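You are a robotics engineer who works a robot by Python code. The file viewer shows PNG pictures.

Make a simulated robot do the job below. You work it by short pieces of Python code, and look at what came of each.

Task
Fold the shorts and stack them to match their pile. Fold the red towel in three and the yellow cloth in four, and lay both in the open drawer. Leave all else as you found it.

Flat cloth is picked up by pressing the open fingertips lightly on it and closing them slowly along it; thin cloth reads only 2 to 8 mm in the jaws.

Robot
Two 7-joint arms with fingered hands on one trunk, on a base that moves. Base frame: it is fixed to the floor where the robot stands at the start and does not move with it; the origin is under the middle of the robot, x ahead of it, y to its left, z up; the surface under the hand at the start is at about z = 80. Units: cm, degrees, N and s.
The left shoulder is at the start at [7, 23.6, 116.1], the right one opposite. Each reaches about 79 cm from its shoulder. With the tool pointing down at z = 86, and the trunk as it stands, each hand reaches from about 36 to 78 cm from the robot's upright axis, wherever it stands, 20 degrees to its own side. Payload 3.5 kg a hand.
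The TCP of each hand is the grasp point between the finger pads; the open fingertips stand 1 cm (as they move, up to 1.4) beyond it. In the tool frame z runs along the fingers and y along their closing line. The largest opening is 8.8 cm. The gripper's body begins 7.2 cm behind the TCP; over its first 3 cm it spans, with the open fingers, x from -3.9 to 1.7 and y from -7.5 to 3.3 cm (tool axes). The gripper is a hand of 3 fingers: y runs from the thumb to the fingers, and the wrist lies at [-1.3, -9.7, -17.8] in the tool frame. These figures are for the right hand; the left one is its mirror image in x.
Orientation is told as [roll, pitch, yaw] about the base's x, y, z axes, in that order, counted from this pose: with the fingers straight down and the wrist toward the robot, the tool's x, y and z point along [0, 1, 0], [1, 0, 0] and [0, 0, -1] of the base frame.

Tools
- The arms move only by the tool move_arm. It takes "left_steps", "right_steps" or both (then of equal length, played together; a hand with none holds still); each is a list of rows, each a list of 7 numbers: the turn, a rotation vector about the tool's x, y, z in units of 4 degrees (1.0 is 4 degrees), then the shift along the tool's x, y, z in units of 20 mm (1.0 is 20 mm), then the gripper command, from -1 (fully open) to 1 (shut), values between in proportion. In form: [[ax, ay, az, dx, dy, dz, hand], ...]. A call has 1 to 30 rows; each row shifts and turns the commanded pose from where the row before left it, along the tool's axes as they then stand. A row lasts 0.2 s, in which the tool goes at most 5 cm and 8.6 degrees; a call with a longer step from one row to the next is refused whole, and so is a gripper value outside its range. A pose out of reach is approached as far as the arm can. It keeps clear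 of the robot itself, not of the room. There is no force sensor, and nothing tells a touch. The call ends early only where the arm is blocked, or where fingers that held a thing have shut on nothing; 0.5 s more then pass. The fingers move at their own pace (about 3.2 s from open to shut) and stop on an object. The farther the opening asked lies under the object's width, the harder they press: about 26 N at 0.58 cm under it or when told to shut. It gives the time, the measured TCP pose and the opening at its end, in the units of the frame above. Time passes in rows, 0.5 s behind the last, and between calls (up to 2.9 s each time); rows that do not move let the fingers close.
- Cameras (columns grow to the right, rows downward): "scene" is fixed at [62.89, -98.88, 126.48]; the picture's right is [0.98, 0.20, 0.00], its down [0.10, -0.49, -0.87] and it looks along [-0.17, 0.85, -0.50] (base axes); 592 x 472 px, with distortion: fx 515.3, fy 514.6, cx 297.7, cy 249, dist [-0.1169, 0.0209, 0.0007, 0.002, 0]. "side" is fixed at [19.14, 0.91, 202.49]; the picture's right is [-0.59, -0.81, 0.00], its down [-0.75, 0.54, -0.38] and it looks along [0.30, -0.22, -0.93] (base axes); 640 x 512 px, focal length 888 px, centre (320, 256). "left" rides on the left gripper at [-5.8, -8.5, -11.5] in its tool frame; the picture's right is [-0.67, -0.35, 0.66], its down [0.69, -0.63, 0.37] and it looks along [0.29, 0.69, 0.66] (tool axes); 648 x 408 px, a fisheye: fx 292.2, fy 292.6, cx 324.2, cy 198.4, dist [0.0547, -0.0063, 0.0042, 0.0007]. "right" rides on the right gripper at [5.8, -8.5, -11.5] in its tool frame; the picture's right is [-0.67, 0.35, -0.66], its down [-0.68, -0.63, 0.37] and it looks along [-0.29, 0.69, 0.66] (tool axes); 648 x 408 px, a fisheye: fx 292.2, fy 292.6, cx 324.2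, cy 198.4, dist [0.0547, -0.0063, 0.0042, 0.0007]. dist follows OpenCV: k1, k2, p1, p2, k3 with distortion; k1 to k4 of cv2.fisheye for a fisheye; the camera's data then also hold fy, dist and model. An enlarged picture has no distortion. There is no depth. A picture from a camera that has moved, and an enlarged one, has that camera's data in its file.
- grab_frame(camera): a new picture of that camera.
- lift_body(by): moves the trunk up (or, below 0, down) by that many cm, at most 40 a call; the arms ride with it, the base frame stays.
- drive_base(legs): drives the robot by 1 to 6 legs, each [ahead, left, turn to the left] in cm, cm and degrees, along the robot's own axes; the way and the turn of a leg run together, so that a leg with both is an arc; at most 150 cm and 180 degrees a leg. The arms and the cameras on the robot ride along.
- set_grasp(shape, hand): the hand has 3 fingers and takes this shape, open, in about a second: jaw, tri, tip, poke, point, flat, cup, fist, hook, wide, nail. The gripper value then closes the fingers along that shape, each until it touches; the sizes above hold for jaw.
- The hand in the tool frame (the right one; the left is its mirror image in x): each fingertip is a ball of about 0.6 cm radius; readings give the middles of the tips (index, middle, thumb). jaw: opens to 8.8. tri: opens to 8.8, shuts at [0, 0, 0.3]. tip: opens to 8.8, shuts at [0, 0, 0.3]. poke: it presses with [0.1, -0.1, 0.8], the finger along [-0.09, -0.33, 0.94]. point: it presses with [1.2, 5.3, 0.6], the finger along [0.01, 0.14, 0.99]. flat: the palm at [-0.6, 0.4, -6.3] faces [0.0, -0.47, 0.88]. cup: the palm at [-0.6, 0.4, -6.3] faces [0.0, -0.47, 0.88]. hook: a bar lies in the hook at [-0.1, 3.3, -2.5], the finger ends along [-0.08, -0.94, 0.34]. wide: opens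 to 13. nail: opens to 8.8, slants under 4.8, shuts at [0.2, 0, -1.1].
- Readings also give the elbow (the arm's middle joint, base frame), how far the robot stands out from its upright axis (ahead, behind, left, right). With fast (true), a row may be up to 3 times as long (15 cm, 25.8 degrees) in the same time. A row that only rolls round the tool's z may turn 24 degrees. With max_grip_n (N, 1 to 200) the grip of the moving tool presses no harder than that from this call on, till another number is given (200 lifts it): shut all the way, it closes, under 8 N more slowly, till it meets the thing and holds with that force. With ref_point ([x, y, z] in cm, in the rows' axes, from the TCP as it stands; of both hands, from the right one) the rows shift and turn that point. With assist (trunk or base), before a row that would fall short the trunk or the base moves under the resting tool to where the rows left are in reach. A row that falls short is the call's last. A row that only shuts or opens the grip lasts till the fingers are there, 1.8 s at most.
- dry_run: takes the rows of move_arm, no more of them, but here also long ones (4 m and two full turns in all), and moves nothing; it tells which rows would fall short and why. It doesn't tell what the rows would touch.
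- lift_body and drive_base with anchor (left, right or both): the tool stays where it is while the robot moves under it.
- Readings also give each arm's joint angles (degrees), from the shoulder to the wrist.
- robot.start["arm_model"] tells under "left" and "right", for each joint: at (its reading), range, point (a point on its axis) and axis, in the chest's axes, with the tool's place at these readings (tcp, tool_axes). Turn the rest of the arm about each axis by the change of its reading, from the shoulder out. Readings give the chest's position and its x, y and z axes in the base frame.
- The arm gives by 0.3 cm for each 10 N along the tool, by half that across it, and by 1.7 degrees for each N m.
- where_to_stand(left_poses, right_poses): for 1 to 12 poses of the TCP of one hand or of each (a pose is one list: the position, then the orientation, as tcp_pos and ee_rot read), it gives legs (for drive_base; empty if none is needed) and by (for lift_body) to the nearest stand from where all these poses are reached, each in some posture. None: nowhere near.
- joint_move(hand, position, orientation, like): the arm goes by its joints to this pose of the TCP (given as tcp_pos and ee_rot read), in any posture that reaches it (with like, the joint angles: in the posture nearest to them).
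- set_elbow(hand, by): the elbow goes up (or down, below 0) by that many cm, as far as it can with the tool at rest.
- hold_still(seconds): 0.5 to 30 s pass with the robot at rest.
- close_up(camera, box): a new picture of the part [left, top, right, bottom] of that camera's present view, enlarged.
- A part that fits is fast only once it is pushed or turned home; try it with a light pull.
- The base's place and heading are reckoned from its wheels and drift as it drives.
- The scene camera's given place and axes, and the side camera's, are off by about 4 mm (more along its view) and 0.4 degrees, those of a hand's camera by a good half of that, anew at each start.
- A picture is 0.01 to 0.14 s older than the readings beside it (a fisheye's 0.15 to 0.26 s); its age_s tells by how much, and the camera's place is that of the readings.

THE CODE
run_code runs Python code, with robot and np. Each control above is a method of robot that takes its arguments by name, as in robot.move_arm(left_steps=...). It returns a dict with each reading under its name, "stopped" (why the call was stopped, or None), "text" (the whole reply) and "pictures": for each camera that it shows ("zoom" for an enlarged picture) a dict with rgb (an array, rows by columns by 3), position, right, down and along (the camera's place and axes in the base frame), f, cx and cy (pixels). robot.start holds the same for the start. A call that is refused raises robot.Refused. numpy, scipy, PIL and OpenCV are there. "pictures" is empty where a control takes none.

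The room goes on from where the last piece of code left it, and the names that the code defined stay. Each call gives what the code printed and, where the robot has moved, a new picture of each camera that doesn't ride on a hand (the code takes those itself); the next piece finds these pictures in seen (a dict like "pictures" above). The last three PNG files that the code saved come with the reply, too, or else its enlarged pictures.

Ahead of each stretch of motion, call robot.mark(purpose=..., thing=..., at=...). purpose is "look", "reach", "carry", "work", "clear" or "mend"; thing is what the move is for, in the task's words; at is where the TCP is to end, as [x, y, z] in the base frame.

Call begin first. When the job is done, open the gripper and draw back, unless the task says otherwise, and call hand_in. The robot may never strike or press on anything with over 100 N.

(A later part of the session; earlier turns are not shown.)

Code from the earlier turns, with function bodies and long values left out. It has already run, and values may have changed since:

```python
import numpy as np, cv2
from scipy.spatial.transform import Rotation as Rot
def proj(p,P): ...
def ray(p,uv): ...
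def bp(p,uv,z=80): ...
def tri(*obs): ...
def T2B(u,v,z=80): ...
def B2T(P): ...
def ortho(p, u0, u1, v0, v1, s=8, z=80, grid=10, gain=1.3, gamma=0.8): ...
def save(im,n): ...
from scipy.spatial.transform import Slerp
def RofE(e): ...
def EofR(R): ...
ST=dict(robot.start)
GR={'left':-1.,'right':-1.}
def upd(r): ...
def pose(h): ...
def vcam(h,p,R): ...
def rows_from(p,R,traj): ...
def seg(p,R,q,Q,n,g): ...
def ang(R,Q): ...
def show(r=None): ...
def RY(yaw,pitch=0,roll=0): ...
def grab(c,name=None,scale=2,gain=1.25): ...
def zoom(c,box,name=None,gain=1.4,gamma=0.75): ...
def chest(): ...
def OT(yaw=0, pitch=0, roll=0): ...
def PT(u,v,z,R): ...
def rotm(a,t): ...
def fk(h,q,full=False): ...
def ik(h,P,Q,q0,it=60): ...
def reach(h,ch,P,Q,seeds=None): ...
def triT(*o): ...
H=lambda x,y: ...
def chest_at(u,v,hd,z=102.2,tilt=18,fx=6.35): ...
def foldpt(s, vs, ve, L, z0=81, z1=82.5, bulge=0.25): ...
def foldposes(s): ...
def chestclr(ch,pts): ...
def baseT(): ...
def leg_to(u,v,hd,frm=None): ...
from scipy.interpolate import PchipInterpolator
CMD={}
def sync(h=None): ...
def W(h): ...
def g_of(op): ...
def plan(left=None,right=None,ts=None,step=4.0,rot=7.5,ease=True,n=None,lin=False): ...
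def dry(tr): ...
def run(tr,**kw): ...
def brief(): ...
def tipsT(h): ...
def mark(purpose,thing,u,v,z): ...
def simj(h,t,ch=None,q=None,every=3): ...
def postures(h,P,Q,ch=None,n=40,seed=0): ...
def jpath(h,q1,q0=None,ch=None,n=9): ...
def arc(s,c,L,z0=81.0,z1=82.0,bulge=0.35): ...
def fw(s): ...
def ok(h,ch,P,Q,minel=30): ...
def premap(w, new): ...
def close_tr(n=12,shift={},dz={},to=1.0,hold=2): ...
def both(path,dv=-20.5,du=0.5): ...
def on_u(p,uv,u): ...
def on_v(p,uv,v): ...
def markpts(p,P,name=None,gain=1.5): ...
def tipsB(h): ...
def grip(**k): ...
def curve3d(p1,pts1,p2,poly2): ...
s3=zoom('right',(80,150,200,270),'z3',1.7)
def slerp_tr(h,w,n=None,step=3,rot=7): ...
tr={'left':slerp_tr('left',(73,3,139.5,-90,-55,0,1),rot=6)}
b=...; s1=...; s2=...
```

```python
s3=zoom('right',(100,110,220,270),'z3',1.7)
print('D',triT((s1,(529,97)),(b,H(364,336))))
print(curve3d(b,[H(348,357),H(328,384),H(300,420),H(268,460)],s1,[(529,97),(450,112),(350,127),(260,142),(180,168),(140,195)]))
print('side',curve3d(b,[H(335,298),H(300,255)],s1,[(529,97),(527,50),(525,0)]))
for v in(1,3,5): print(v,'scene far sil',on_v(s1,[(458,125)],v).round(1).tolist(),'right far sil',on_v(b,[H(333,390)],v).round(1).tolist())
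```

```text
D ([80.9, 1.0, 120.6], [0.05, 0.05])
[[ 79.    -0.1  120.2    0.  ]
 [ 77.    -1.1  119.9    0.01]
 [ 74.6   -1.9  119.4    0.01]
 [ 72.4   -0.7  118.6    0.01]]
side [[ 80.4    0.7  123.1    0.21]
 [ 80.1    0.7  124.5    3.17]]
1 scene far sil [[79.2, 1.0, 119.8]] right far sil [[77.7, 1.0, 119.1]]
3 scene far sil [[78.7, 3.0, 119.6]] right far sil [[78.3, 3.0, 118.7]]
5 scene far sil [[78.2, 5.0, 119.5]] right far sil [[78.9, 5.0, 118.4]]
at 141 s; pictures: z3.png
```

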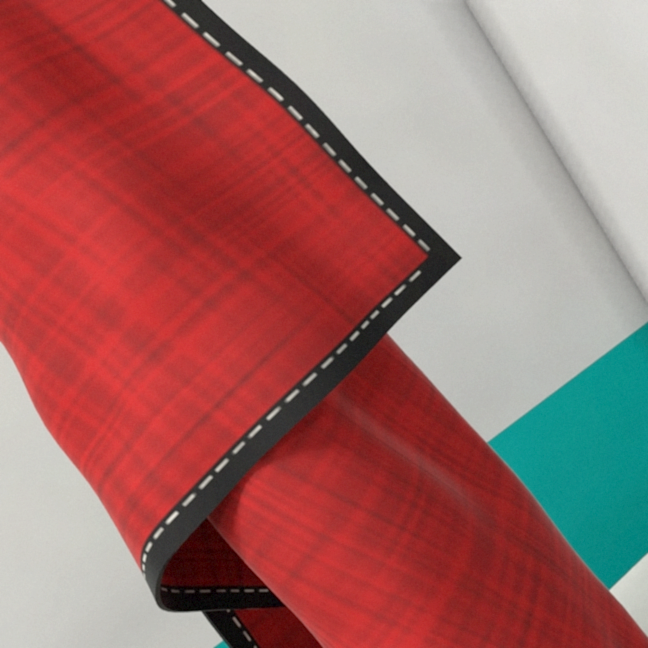

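```python
def combo(**tr):
    n=max(len(t) for t in tr.values())
    return {h:t+[t[-1]]*(n-len(t)) for h,t in tr.items()}
g4=g_of(4)
tr={'left':slerp_tr('left',(66,3,139.5,-140,-55,0,1),n=14),'right':slerp_tr('right',(75,-12,119,45,0,108,g4),n=14)}
simj('left',tr['left'],every=6);simj('right',tr['right'],every=6)
if dry(tr):
    mark('reach','the red towel: second corner',69,-3.5,122)
    run(tr);brief();print(ST['right_fingertips']);b=grab('right','right');s1=zoom('scene',(340,0,480,110),'z1',1.9);s2=zoom('side',(200,0,400,200),'z2',1.7)
```

```text
0 [ 73.   3. 140.] [ 104.   14.   33.   45.  115. -118.   -2.] 0.0 [ 54.  21. 122.]
6 [ 70.   3. 140.] [ 120.   16.   81.   14.   98. -149.    1.] 1.2 [ 51.  23. 130.]
12 [ 66.   3. 140.] [ 114.   13.   42.   18.  162. -162.   22.] 5.3 [ 51.  22. 131.]
13 [ 66.   3. 140.] [ 117.   15.   41.   11.  162. -162.   18.] 6.8 [ 51.  22. 132.]
0 [ 76. -20. 116.] [ 61.  64. -29.  79. 147. -60.  38.] 0.0 [ 43. -45. 111.]
6 [ 76. -16. 118.] [ 65.  48. -22.  62. 162. -84.  45.] 0.0 [ 48. -39. 109.]
12 [ 75. -12. 119.] [  71.   26.    1.   42.  162. -113.   65.] 0.0 [ 51. -30. 107.]
13 [ 75. -12. 119.] [  71.   25.    4.   41.  162. -115.   67.] 0.0 [ 52. -29. 107.]
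14 rows: left hand would fall short: row 6, 7, 8, 9, 10, 11, 12, 13 (row 6: the arm is stretched; short by 0.4 cm and 3.0 degrees; no clear posture reaches the last pose from here; it does with the base 10.0 cm ahead and 0.0 to the left; with assist the robot looks for a place from which the rows are in reach)
at 141 s; pictures: scene, side
```

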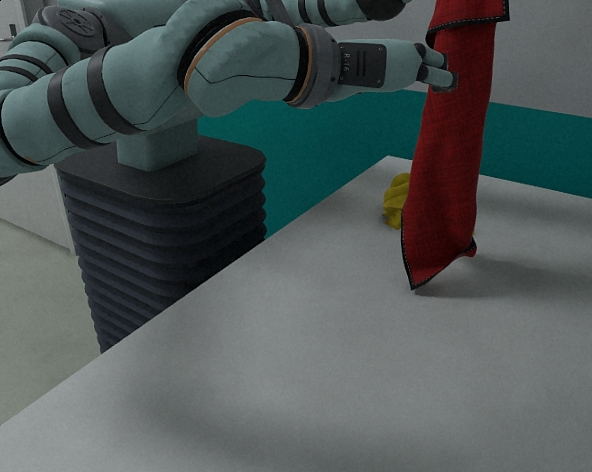

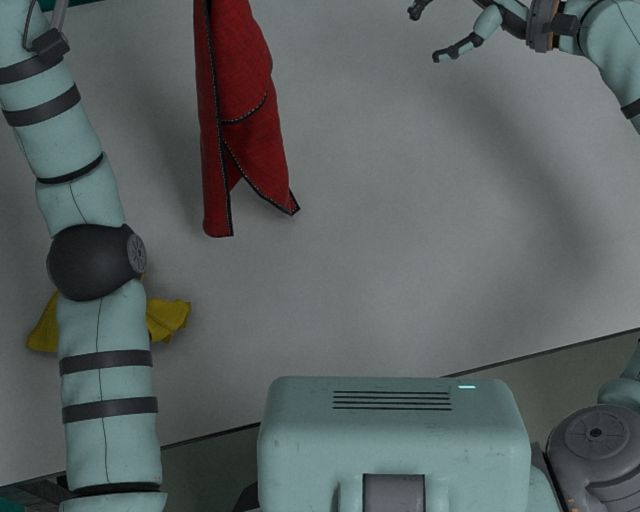

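```python
for uL,yw in[(58,-135),(56,-135),(56,-130),(54,-130)]:
    tl=plan(left=[(uL+6,3,139.5,-105,-55,0,1),(uL,3,139.5,yw,-55,0,1)],n=14)['left']
    tr={'left':tl,'right':slerp_tr('right',(uL+9.5,-11.5,119.5,45,0,105,g4),n=14)}
    k=dry(tr)
    if k:break
simj('left',tr['left'],every=6);simj('right',tr['right'],every=6)
if k:
    mark('reach','the red towel: second corner',uL+3,-3.5,122)
    run(tr);brief();print(ST['right_fingertips']);b=grab('right','right');s1=zoom('scene',(280,0,440,120),'z1',1.9);s2=zoom('side',(200,30,420,260),'z2',1.7)
```

```text
14 rows: left hand would fall short: row 13 (row 13: joint 5 at its end (1 is at the shoulder); short by 0.4 cm and 4.0 degrees; another posture of the arm reaches the last pose; with assist the robot looks for a place from which the rows are in reach)
14 rows: left hand would fall short: row 13 (row 13: joint 5 at its end (1 is at the shoulder); short by 0.2 cm and 3.0 degrees; another posture of the arm reaches the last pose; with assist the robot looks for a place from which the rows are in reach)
14 rows: every row is in reach
0 [ 72.   3. 140.] [ 102.   12.   32.   51.  115. -117.    1.] 0.0 [ 54.  21. 121.]
6 [ 61.   3. 140.] [  95.    9.   26.   72.  138. -125.   22.] 0.0 [ 54.  20. 117.]
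12 [ 56.   3. 140.] [  97.    8.   22.   66.  162. -132.   26.] 0.0 [ 54.  19. 118.]
13 [ 56.   3. 140.] [  99.    4.   29.   66.  162. -140.   33.] 0.4 [ 53.  17. 118.]
0 [ 76. -20. 116.] [ 60.  64. -28.  80. 147. -60.  38.] 0.0 [ 43. -45. 111.]
6 [ 71. -16. 118.] [ 58.  56. -23.  79. 162. -74.  45.] 0.0 [ 44. -43. 108.]
12 [ 66. -12. 119.] [ 53.  36.  -7.  82. 162. -89.  65.] 0.0 [ 46. -37. 101.]
13 [ 66. -12. 120.] [ 52.  35.  -6.  82. 162. -90.  66.] 0.0 [ 46. -36. 100.]
left cmd [  56.     3.   139.5 -130.   -55.    -0.     1. ] err [-0.22  0.01  0.09] 0.2 open 0.0 J [  98    6   25   66  163 -136   29] elb [ 53.  18. 118.]
right cmd [ 65.5 -11.5 119.5  45.    0.  105.    0.1] err [-0.08  0.14  0.18] 0.3 open 4.13 J [ 52  37  -8  83 164 -87  64] elb [ 45. -37. 101.]
[[0.51, 2.59, 0.39], [-0.93, 2.55, 0.33], [0.03, -2.77, 0.2]]
at 146 s; pictures: scene, side, right.png, z1.png, z2.png
```

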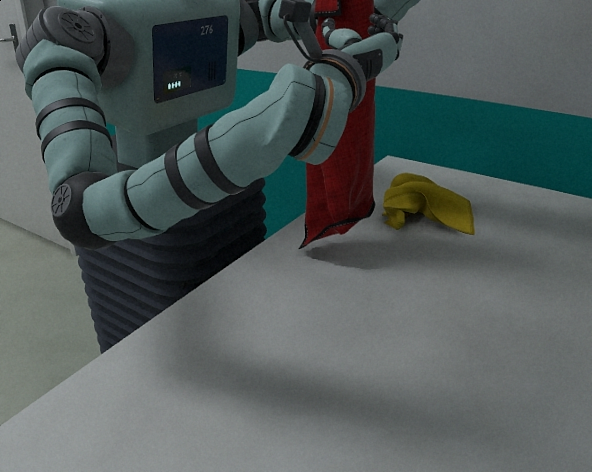

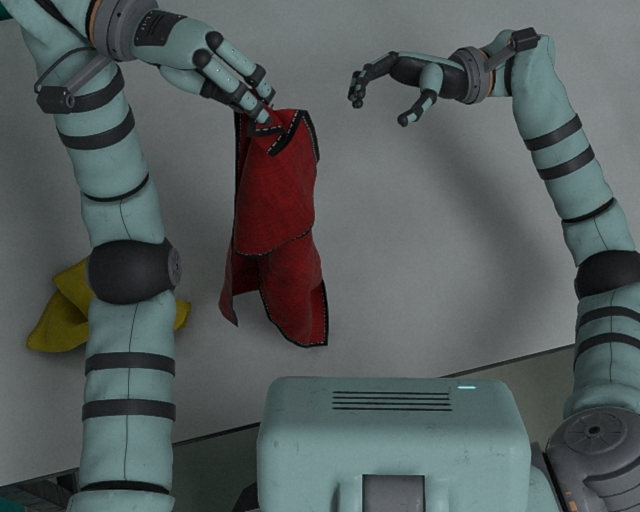

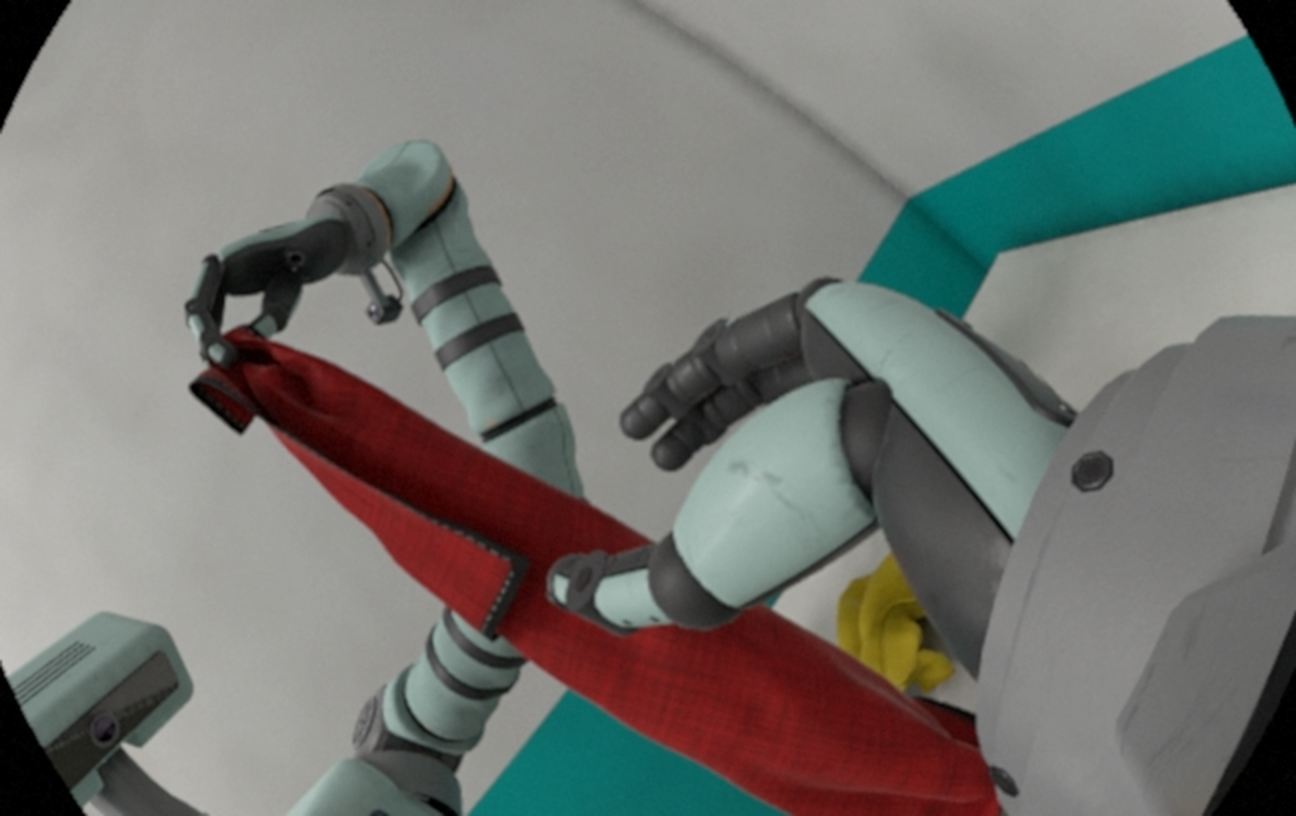

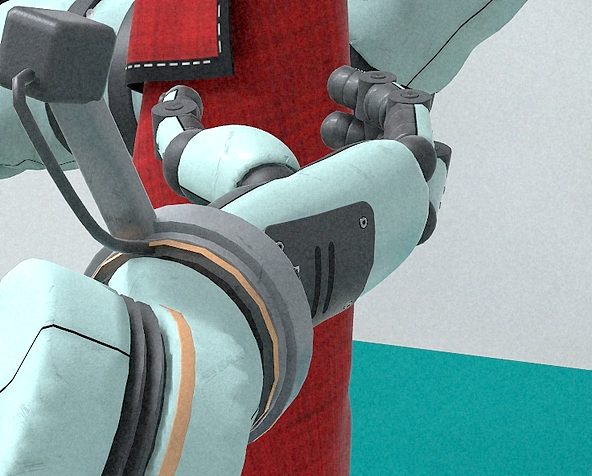

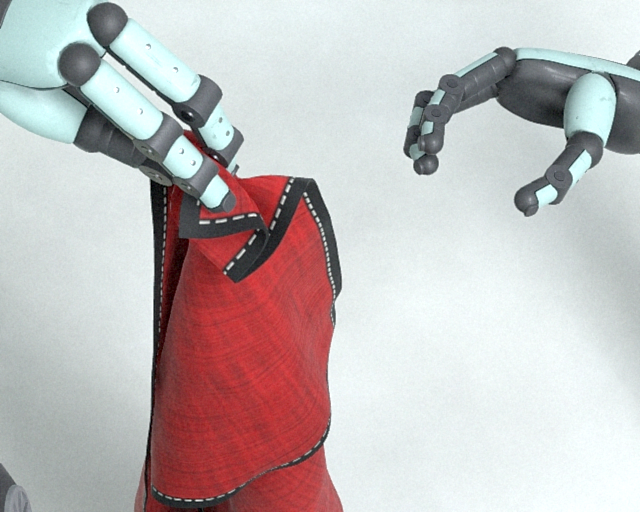

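```python
s3=zoom('right',(190,220,330,340),'z3',1.7)
print('D',triT((s1,(232,76)),(b,H(528,560))),triT((s1,(232,76)),(b,H(528,560)),(s2,(342,290))))
print(curve3d(b,[H(519,588),H(505,615),H(493,637)],s1,[(232,76),(180,78),(128,82)]))
print('side',curve3d(b,[H(490,542),H(450,522),H(400,497)],s2,[(342,290),(335,240),(325,205),(310,180)]))
print('flap hem',curve3d(s2,[(334,325),(328,380),(328,430),(300,462)],s1,[(232,76),(180,78),(128,82),(126,95)]))
for v in(0,2,4): print(v,'scene far sil',on_v(s1,[(350,60)],v).round(1).tolist(),'right far sil',on_v(b,[H(610,520)],v).round(1).tolist())
print(B2T(b['position']))
```

```text
D ([58.9, -1.5, 119.9], [0.1, 0.1]) ([59.9, -3.0, 120.1], [0.21, 0.34, 0.46])
[[ 59.5   -5.9  120.1    0.  ]
 [ 58.9   -7.4  120.1    0.01]
 [ 57.6   -6.7  119.9    0.  ]]
side [[ 59.3   -2.7  121.9    0.31]
 [ 58.8   -2.4  123.7    0.  ]
 [ 58.3   -2.2  126.2    0.02]]
flap hem [[ 58.8   -2.1  119.8    0.  ]
 [ 56.3   -1.2  119.5    0.03]
 [ 53.9   -0.6  119.3    0.01]
 [ 52.8    1.   118.9    0.  ]]
0 scene far sil [[63.1, 0.0, 120.4]] right far sil [[62.2, 0.0, 117.8]]
2 scene far sil [[62.1, 2.0, 120.2]] right far sil [[61.8, 2.0, 117.5]]
4 scene far sil [[61.2, 4.0, 120.1]] right far sil [[61.3, 4.0, 117.1]]
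[ 68.25 -26.35 122.26]
at 147 s; pictures: z3.png
```

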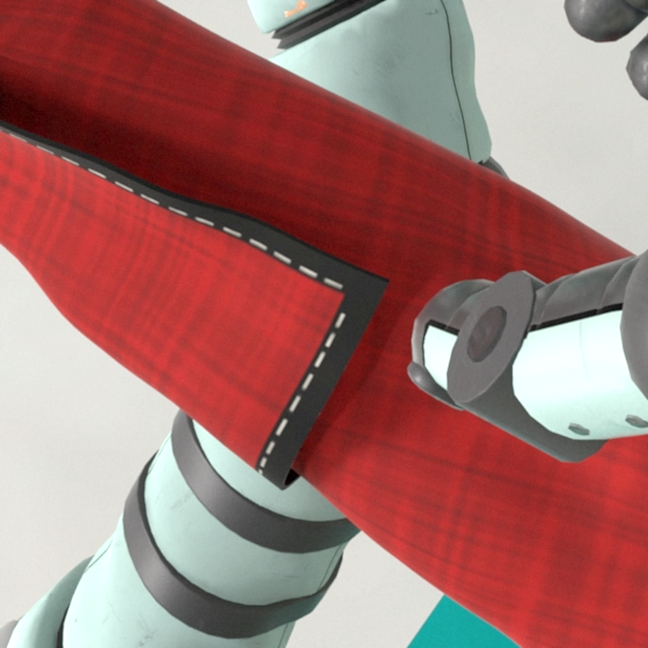

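```python
print(triT((b,H(528,560)),(s2,(342,290))))
g24=g_of(2.6)
tr=plan(right=[(62.3,-6.0,121,48,0,97,g24),(58.3,-2.6,121.6,50,0,95,g24)],step=1.2)
if dry(tr):
    run(tr);brief();print(tipsT('right'));s3=zoom('right',(240,160,400,320),'z3',1.7);s2=zoom('side',(260,70,400,200),'z2',1.7)
```

```text
([59.9, -3.0, 120.3], [0.38, 0.38])
11 rows: every row is in reach
left cmd [  56.     3.   139.5 -130.   -55.    -0.     1. ] err [-0.21  0.07  0.09] 0.2 open 0.0 J [  98    6   25   66  163 -136   29] elb [ 53.  18. 118.]
right cmd [ 58.3  -2.6 121.6  50.    0.   95.    0.4] err [-0.15  0.18  0.15] 0.3 open 2.61 J [ 55  31 -11 100 147 -80  72] elb [ 47. -33. 101.]
[[ 59.16  -0.76 122.3 ]
 [ 59.08  -0.78 120.78]
 [ 56.68  -3.78 121.76]]
at 150 s; pictures: scene, side, z3.png, z2.png
```

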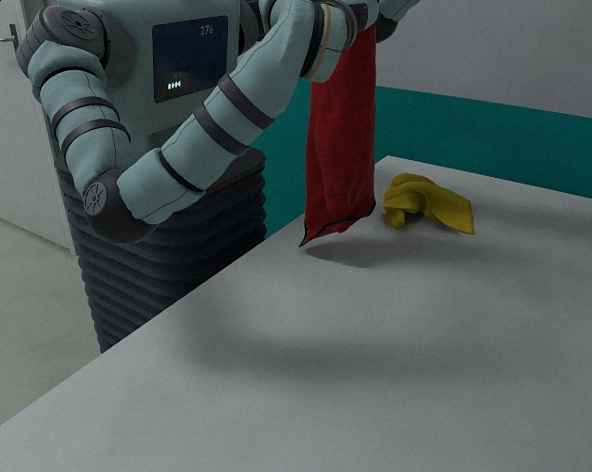

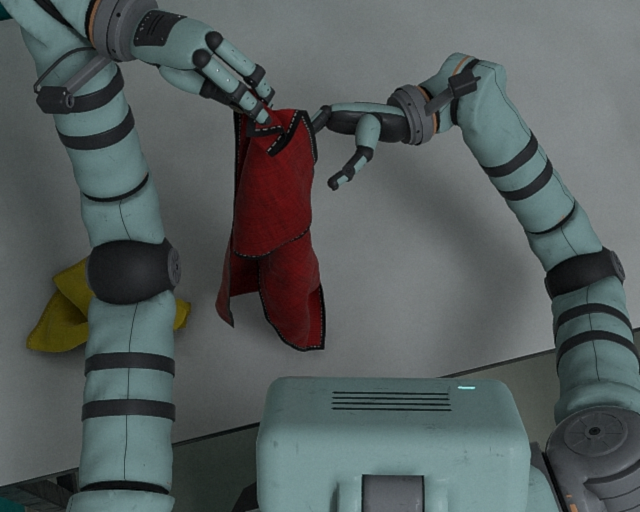

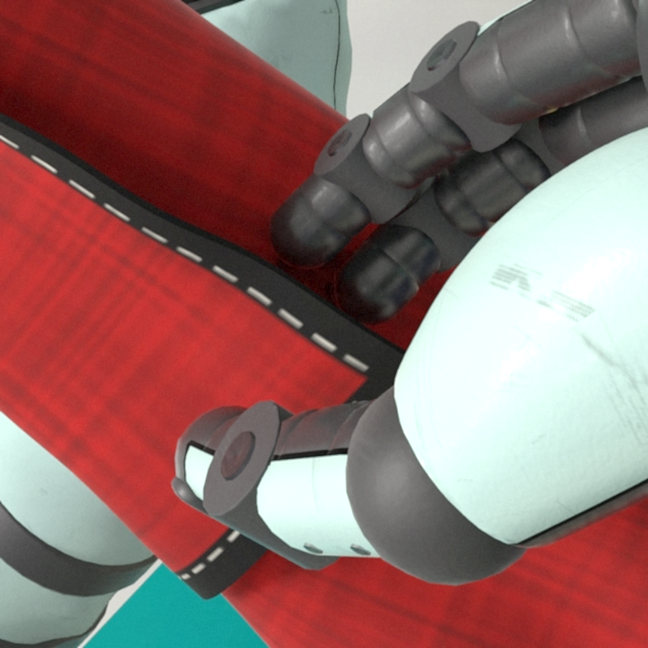

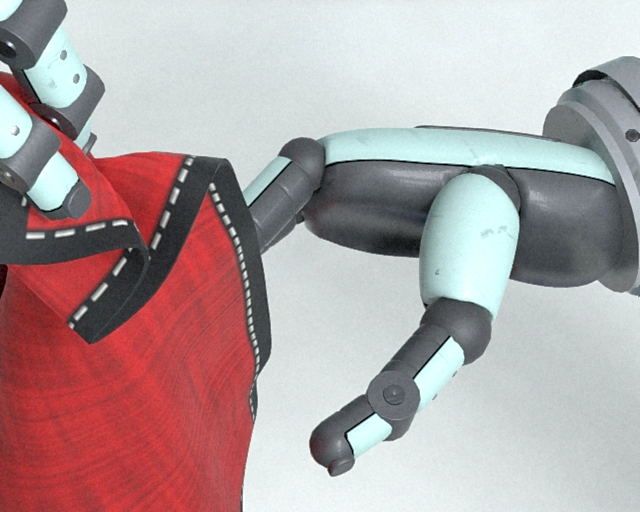

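```python
run(plan(right=[(57.1,-2.3,121.7,52,0,95,g24)],n=2))
s3=zoom('right',(240,160,400,320),'z1',1.7)
run(plan(right=[(57.3,-1.7,121.7,52,0,95,g_of(1.3))],n=3));grip(right=1);brief();print(tipsT('right'))
s3=zoom('right',(240,160,400,320),'z3',1.7);s2=zoom('side',(230,70,400,200),'z2',1.7)
```

```text
left cmd [  56.     3.   139.5 -130.   -55.    -0.     1. ] err [-0.21  0.07  0.08] 0.2 open 0.0 J [  98    6   25   66  163 -136   29] elb [ 53.  18. 118.]
right cmd [ 57.3  -1.7 121.7  52.    0.   95.    1. ] err [-0.1   0.2   0.17] 0.4 open 0.7 J [ 56  30 -12 101 147 -80  72] elb [ 47. -33. 101.]
[[ 57.48  -0.85 122.44]
 [ 57.47  -0.62 120.88]
 [ 56.93  -1.8  121.97]]
at 154 s; pictures: scene, side, z1.png, z3.png, z2.png
```

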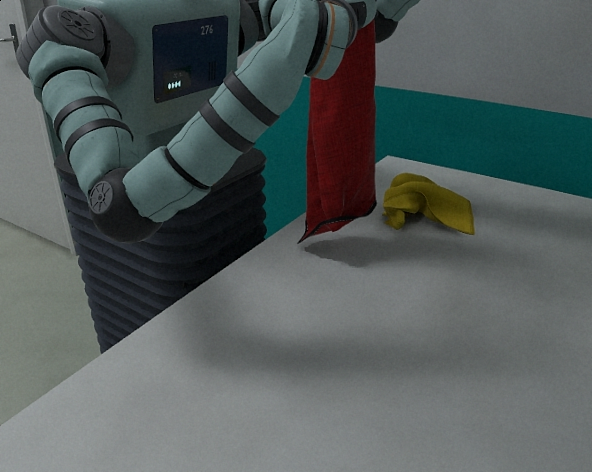

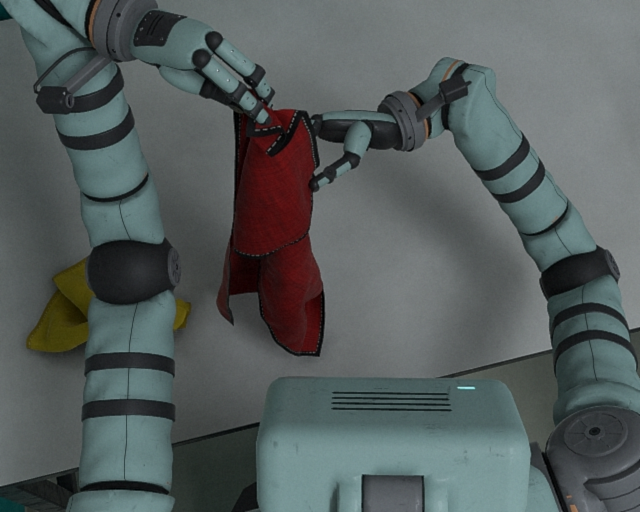

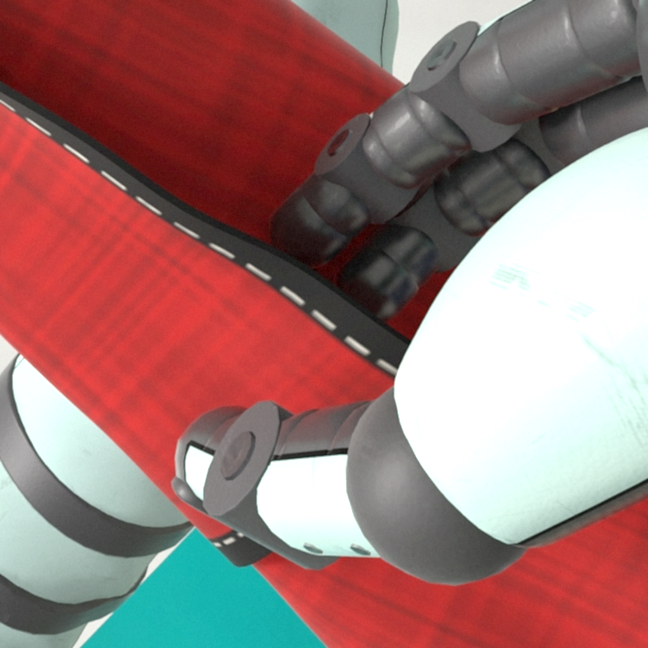

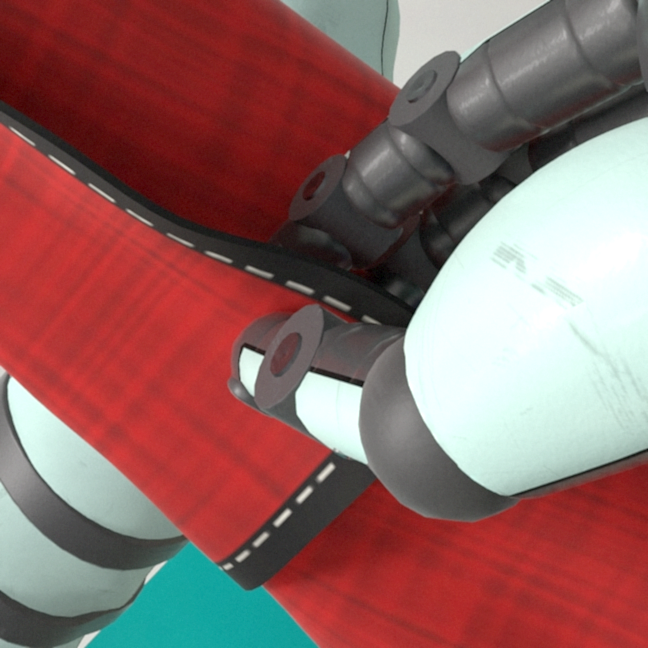

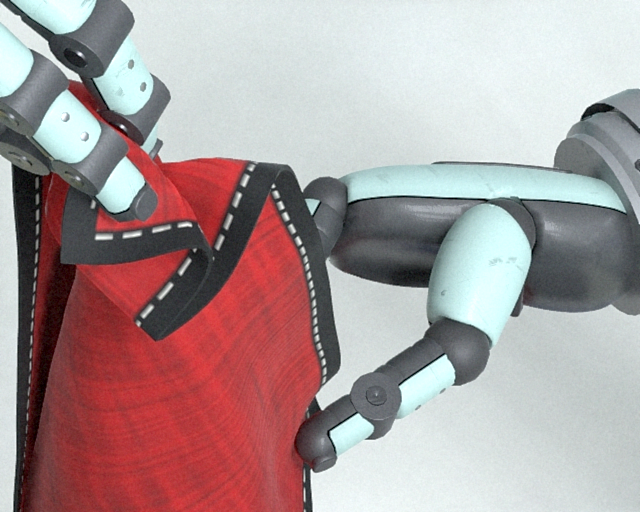

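```python
def via(h,ws,n):
    # slerp through orientation waypoints, pchip through positions
    P=np.array([B2T(CMD[h][0])]+[w[:3] for w in ws],float);Rs=[CMD[h][1]]+[OT(*w[3:6]) for w in ws];G=[GR[h]]+[w[6] for w in ws]
    k=np.linspace(0,1,len(P));wts=np.ones(n);wts[0]=wts[-1]=.5;ts=np.minimum(np.cumsum(wts)/wts.sum(),1)
    F=PchipInterpolator(k,P);s=Slerp(k,Rot.from_matrix(Rs))
    return [(T2B(*F(t)),s(t).as_matrix(),float(np.interp(t,k,G))) for t in ts]
tr={'left':via('left',[(61,3,139.5,-90,-55,0,1),(67,2,139.5,-50,-33,-48,1),(72,1,139.5,0,0,-62,1)],24),
    'right':via('right',[(62,-9,125,35,0,85,1),(68,-17,132,17,0,68,1),(72,-21.5,139.5,0,0,50,1)],24)}
print(np.round([np.linalg.norm(l[0]-r[0]) for l,r in zip(tr['left'],tr['right'])],1))
if dry(tr):
    mark('work','the red towel: spread',72,-21.5,139.5)
    run(tr);brief();a=grab('left','left');b=grab('right','right')
```

```text
[18.5 18.5 18.5 18.5 18.5 18.6 18.7 18.8 19.  19.2 19.3 19.5 19.8 20.  20.3 20.5 20.7 21.  21.3 21.6 21.9 22.1 22.4 22.5]
24 rows: every row is in reach
left cmd [ 72.    1.  139.5   0.    0.  -62.    1. ] err [-0.15  0.16  0.14] 0.4 open 0.0 J [  98   28   -6   80   95 -107  112] elb [ 54.  27. 121.]
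right cmd [ 72.  -21.5 139.5  -0.    0.   50.    1. ] err [-0.09  0.13  0.23] 0.1 open 0.43 J [ 101   63  -24   66  130 -108   87] elb [ 46. -40. 127.]
at 163 s; pictures: scene, side, left.png, right.png
```

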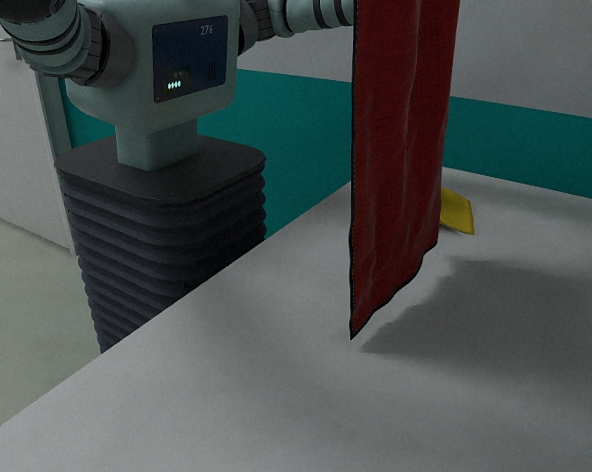

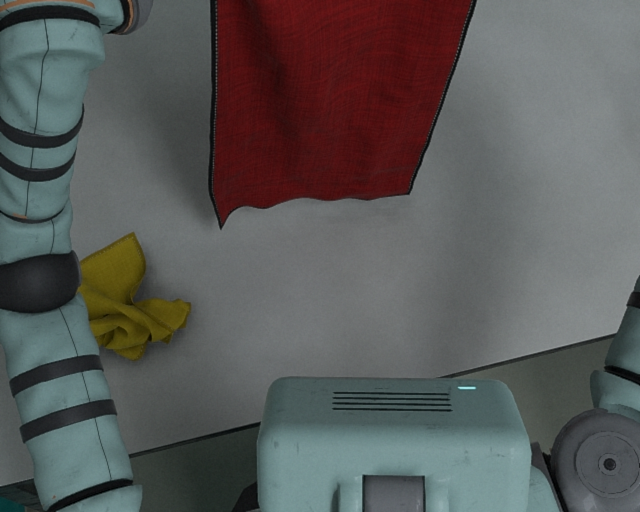

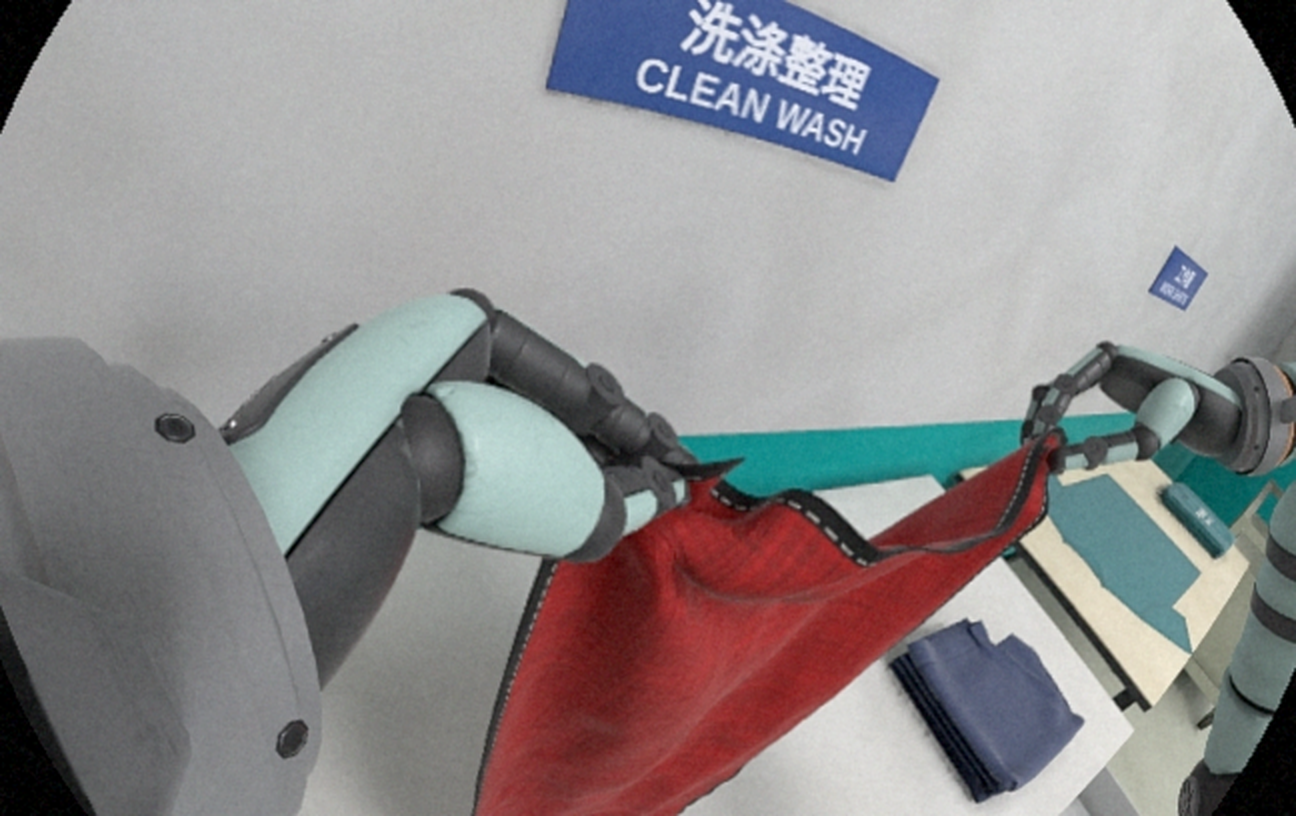

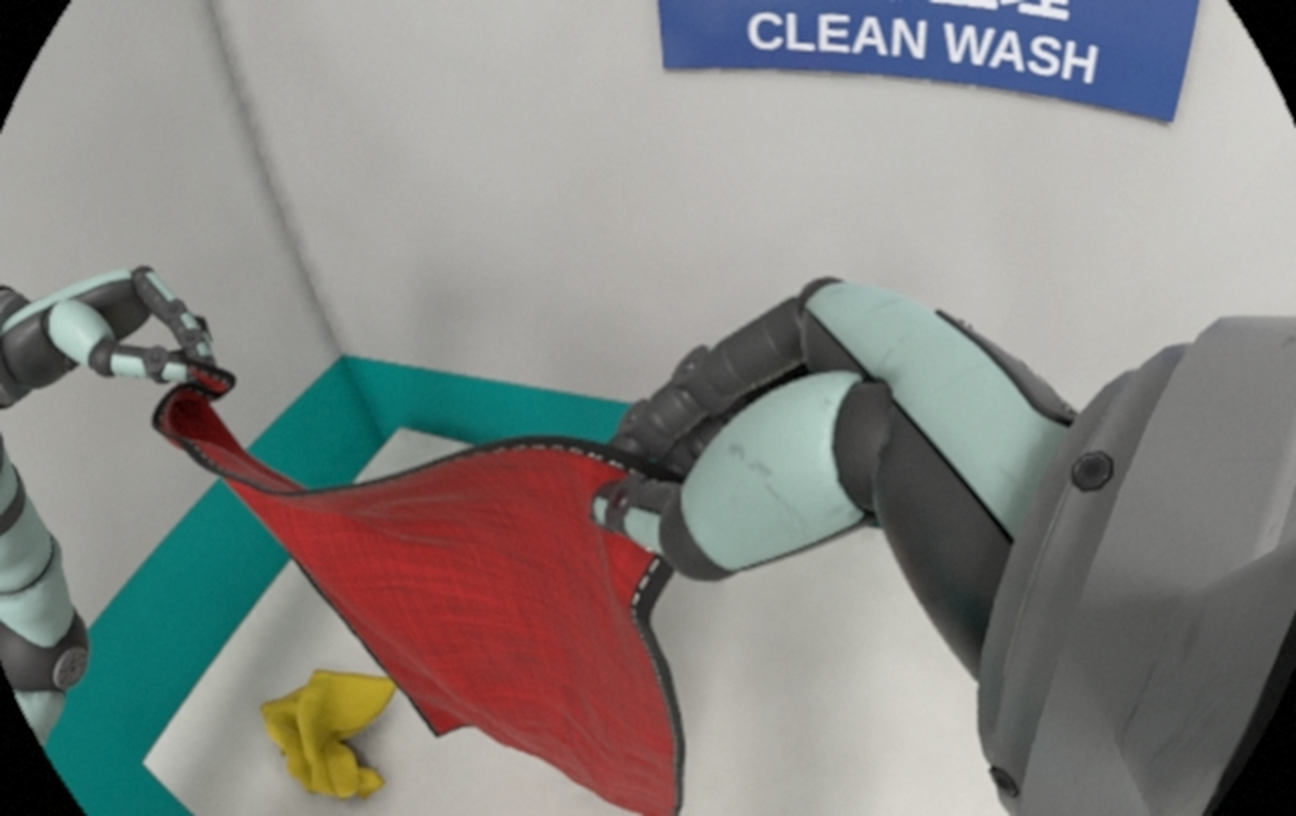

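```python
S,D=seen['scene'],seen['side']
print('right',triT((S,(352,339)),(D,(409,194))),'left',triT((S,(437,245)),(D,(220,229)),(b,H(438,736))))
print(curve3d(D,[(220,229),(235,210),(262,208),(300,198),(330,201),(370,198),(409,194)],S,[(437,245),(425,255),(417,275),(400,287),(385,303),(370,318),(352,339)]))
z1=zoom('left',(300,170,560,330),'z1',1.5);z2=zoom('right',(60,150,360,330),'z2',1.5)
print(tipsT('left'),tipsT('right'))
```

```text
right ([71.8, -19.6, 81.4], [0.16, 0.16]) left ([72.3, 10.0, 82.6], [0.85, 0.74, 1.17])
[[ 72.7    9.3   82.     0.01]
 [ 74.1    6.5   84.4    0.02]
 [ 73.5    2.6   84.2    0.03]
 [ 74.1   -3.3   83.4    0.02]
 [ 72.9   -7.6   82.6    0.01]
 [ 72.2  -13.6   81.9    0.02]
 [ 71.8  -19.6   81.4    0.32]]
[[ 72.65   0.46 139.98]
 [ 71.77   1.38 138.88]
 [ 72.27   1.08 139.85]] [[ 72.61 -20.74 139.95]
 [ 72.7  -21.75 138.77]
 [ 71.57 -21.16 139.67]]
at 165 s; pictures: z1.png, z2.png
```

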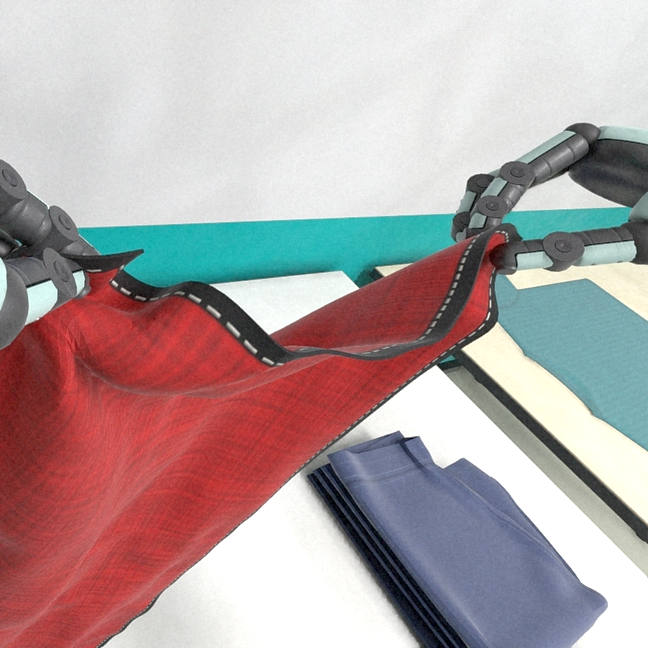

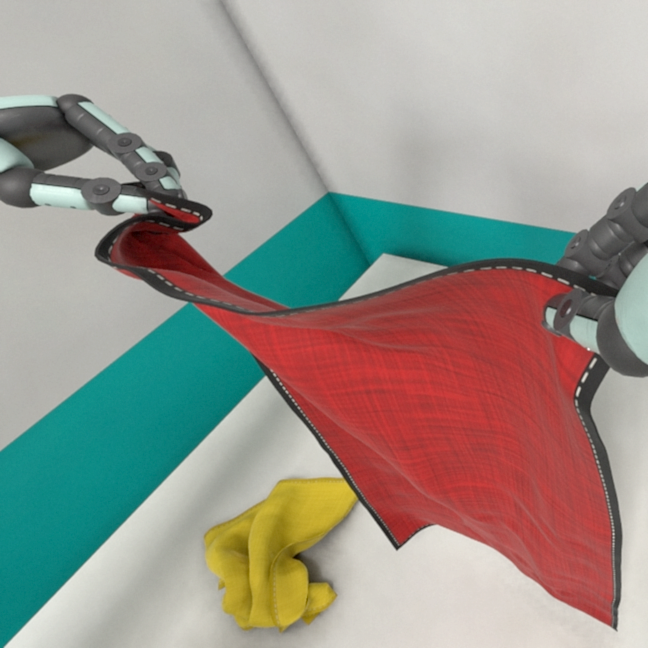

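```python
tr=plan(left=[(82,1,139.5,0,-30,-62,1),(89.5,1,139.3,0,-62,-50,1)],right=[(82,-24,140.5,0,-30,45,1),(89.5,-25,141,0,-62,35,1)],step=1.6,rot=6)
simj('left',tr['left'],every=5);simj('right',tr['right'],every=5)
if dry(tr):
    mark('work','the red towel: spread',89.5,-25,141)
    run(tr);brief();a=grab('left','left');b=grab('right','right')
```

```text
0 [ 73.   1. 140.] [  97.   27.   -6.   78.   92. -105.  108.] 0.0 [ 54.  27. 121.]
5 [ 80.   1. 140.] [ 94.  22.  -2.  69.  75. -79.  72.] 0.0 [ 54.  25. 119.]
10 [ 87.   1. 139.] [ 94.  18.   0.  55.  70. -49.  26.] 0.0 [ 54.  23. 118.]
13 [ 89.   1. 139.] [ 95.  16.   0.  49.  71. -36.   3.] 0.0 [ 54.  22. 118.]
0 [ 73. -22. 140.] [ 100.   62.  -23.   64.  128. -107.   83.] 0.0 [ 46. -40. 126.]
5 [ 80. -24. 140.] [ 97.  55. -15.  56. 109. -88.  53.] 0.0 [ 48. -38. 125.]
10 [ 87. -25. 141.] [ 93.  48.  -8.  52.  94. -61.  17.] 0.0 [ 50. -36. 122.]
13 [ 90. -25. 141.] [ 90.  44.  -4.  50.  91. -48.  -2.] 0.0 [ 51. -34. 120.]
14 rows: every row is in reach
left cmd [ 89.5   1.  139.3   0.  -62.  -50.    1. ] err [-0.01  0.1   0.16] 0.7 open 0.0 J [ 94  17  -1  51  68 -37   7] elb [ 54.  22. 118.]
right cmd [ 89.5 -25.  141.   -0.  -62.   35.    1. ] err [-0.05  0.16  0.19] 0.1 open 0.31 J [ 90  45  -5  52  90 -48   1] elb [ 51. -35. 120.]
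at 169 s; pictures: scene, side, left.png, right.png
```

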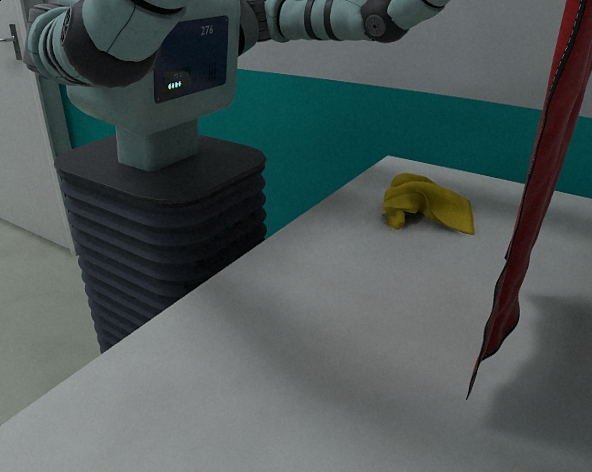

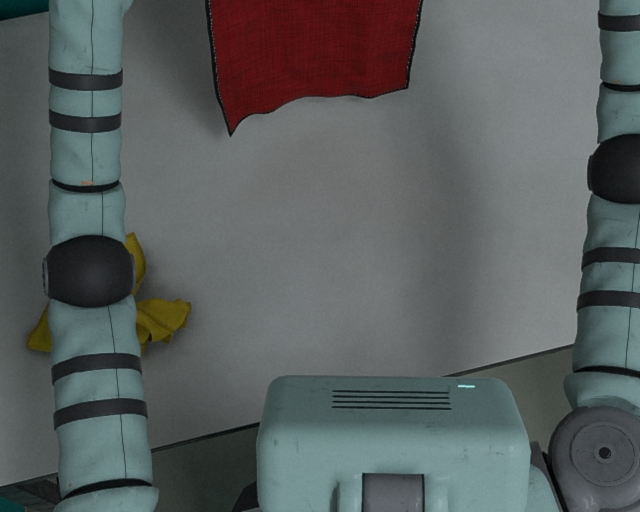

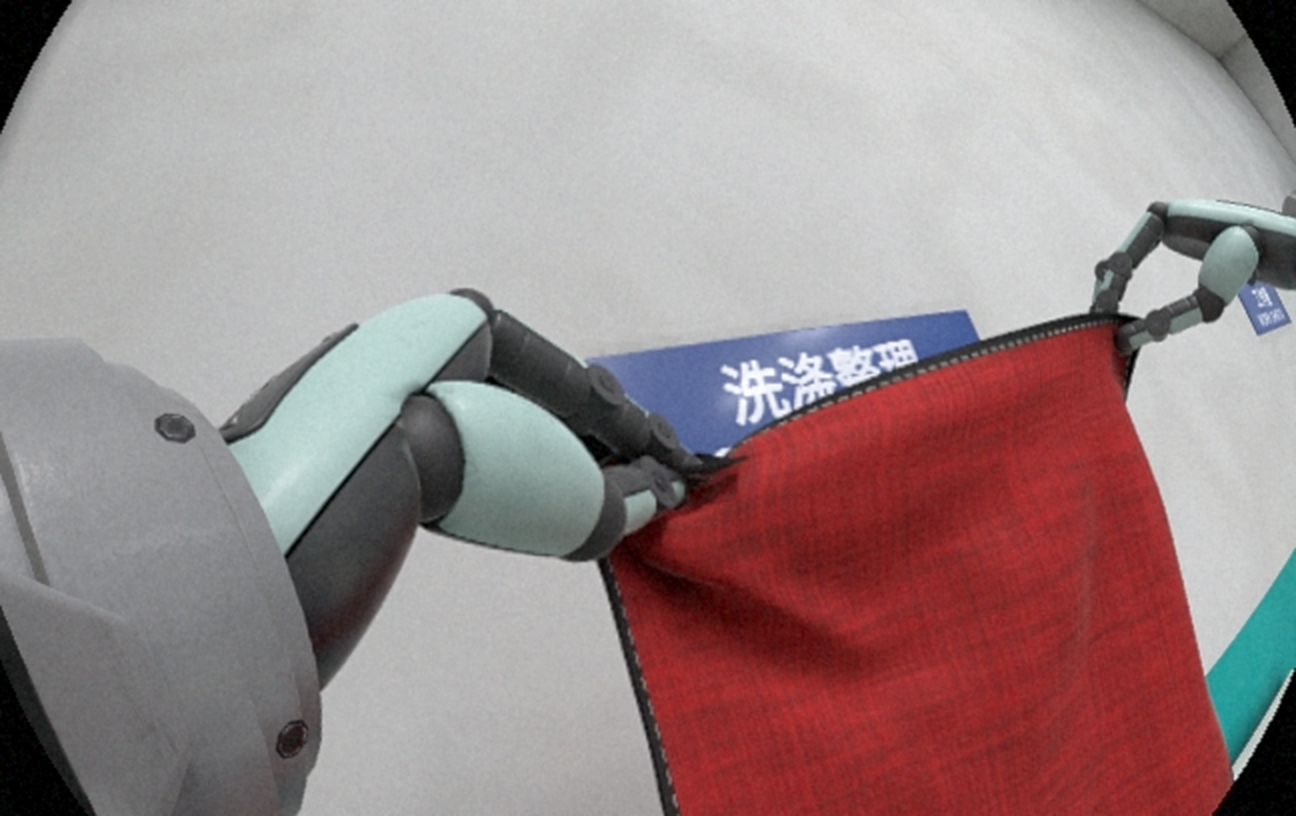

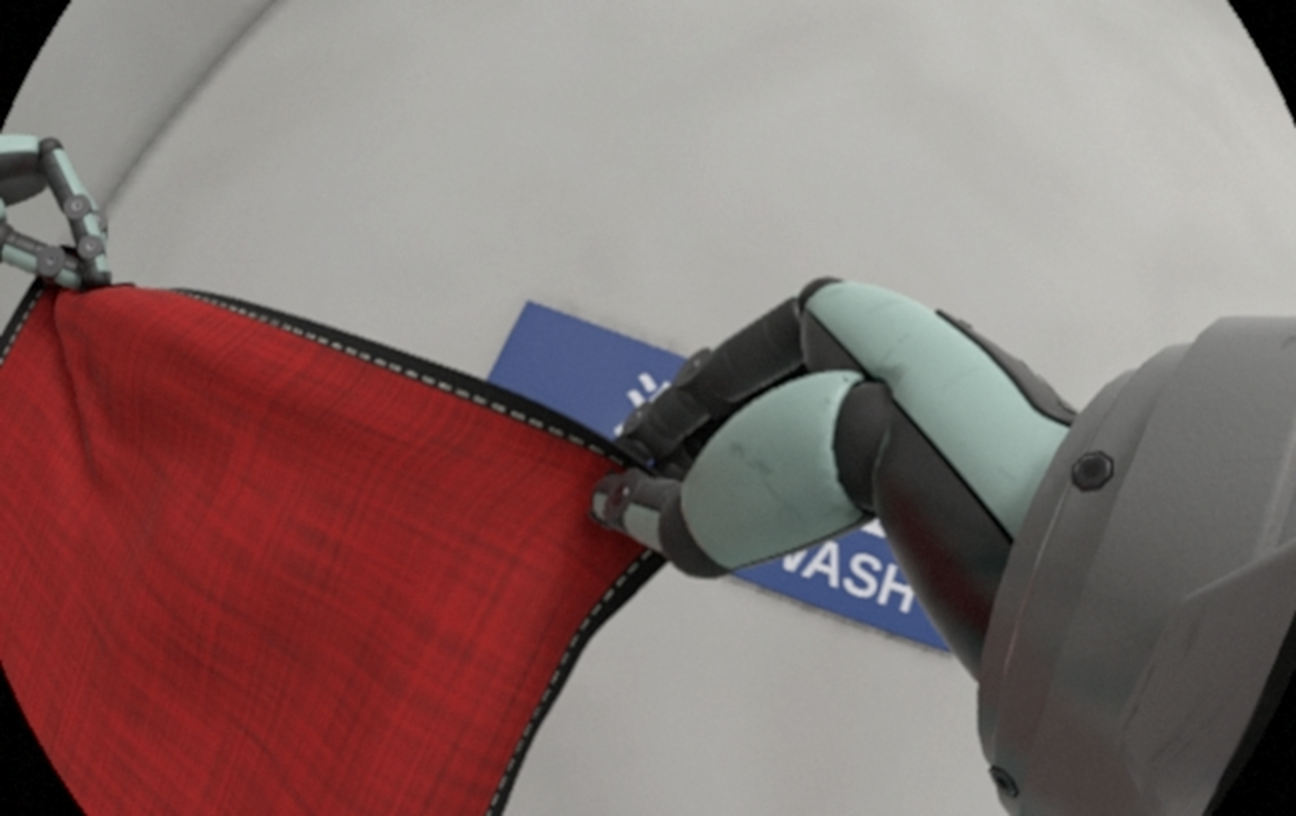

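```python
S,D=grab('scene'),grab('side')
s1=zoom('scene',(430,220,560,420),'z1',1.9);s2=zoom('side',(190,30,440,170),'z2',1.7)
print('right',triT((S,(467,399)),(D,(408,89))),'left',triT((S,(505,259)),(D,(231,135))))
```

```text
right ([88.6, -24.1, 83.4], [0.26, 0.26]) left ([85.4, 4.5, 86.3], [0.05, 0.05])
at 171 s; pictures: z1.png, z2.png
```

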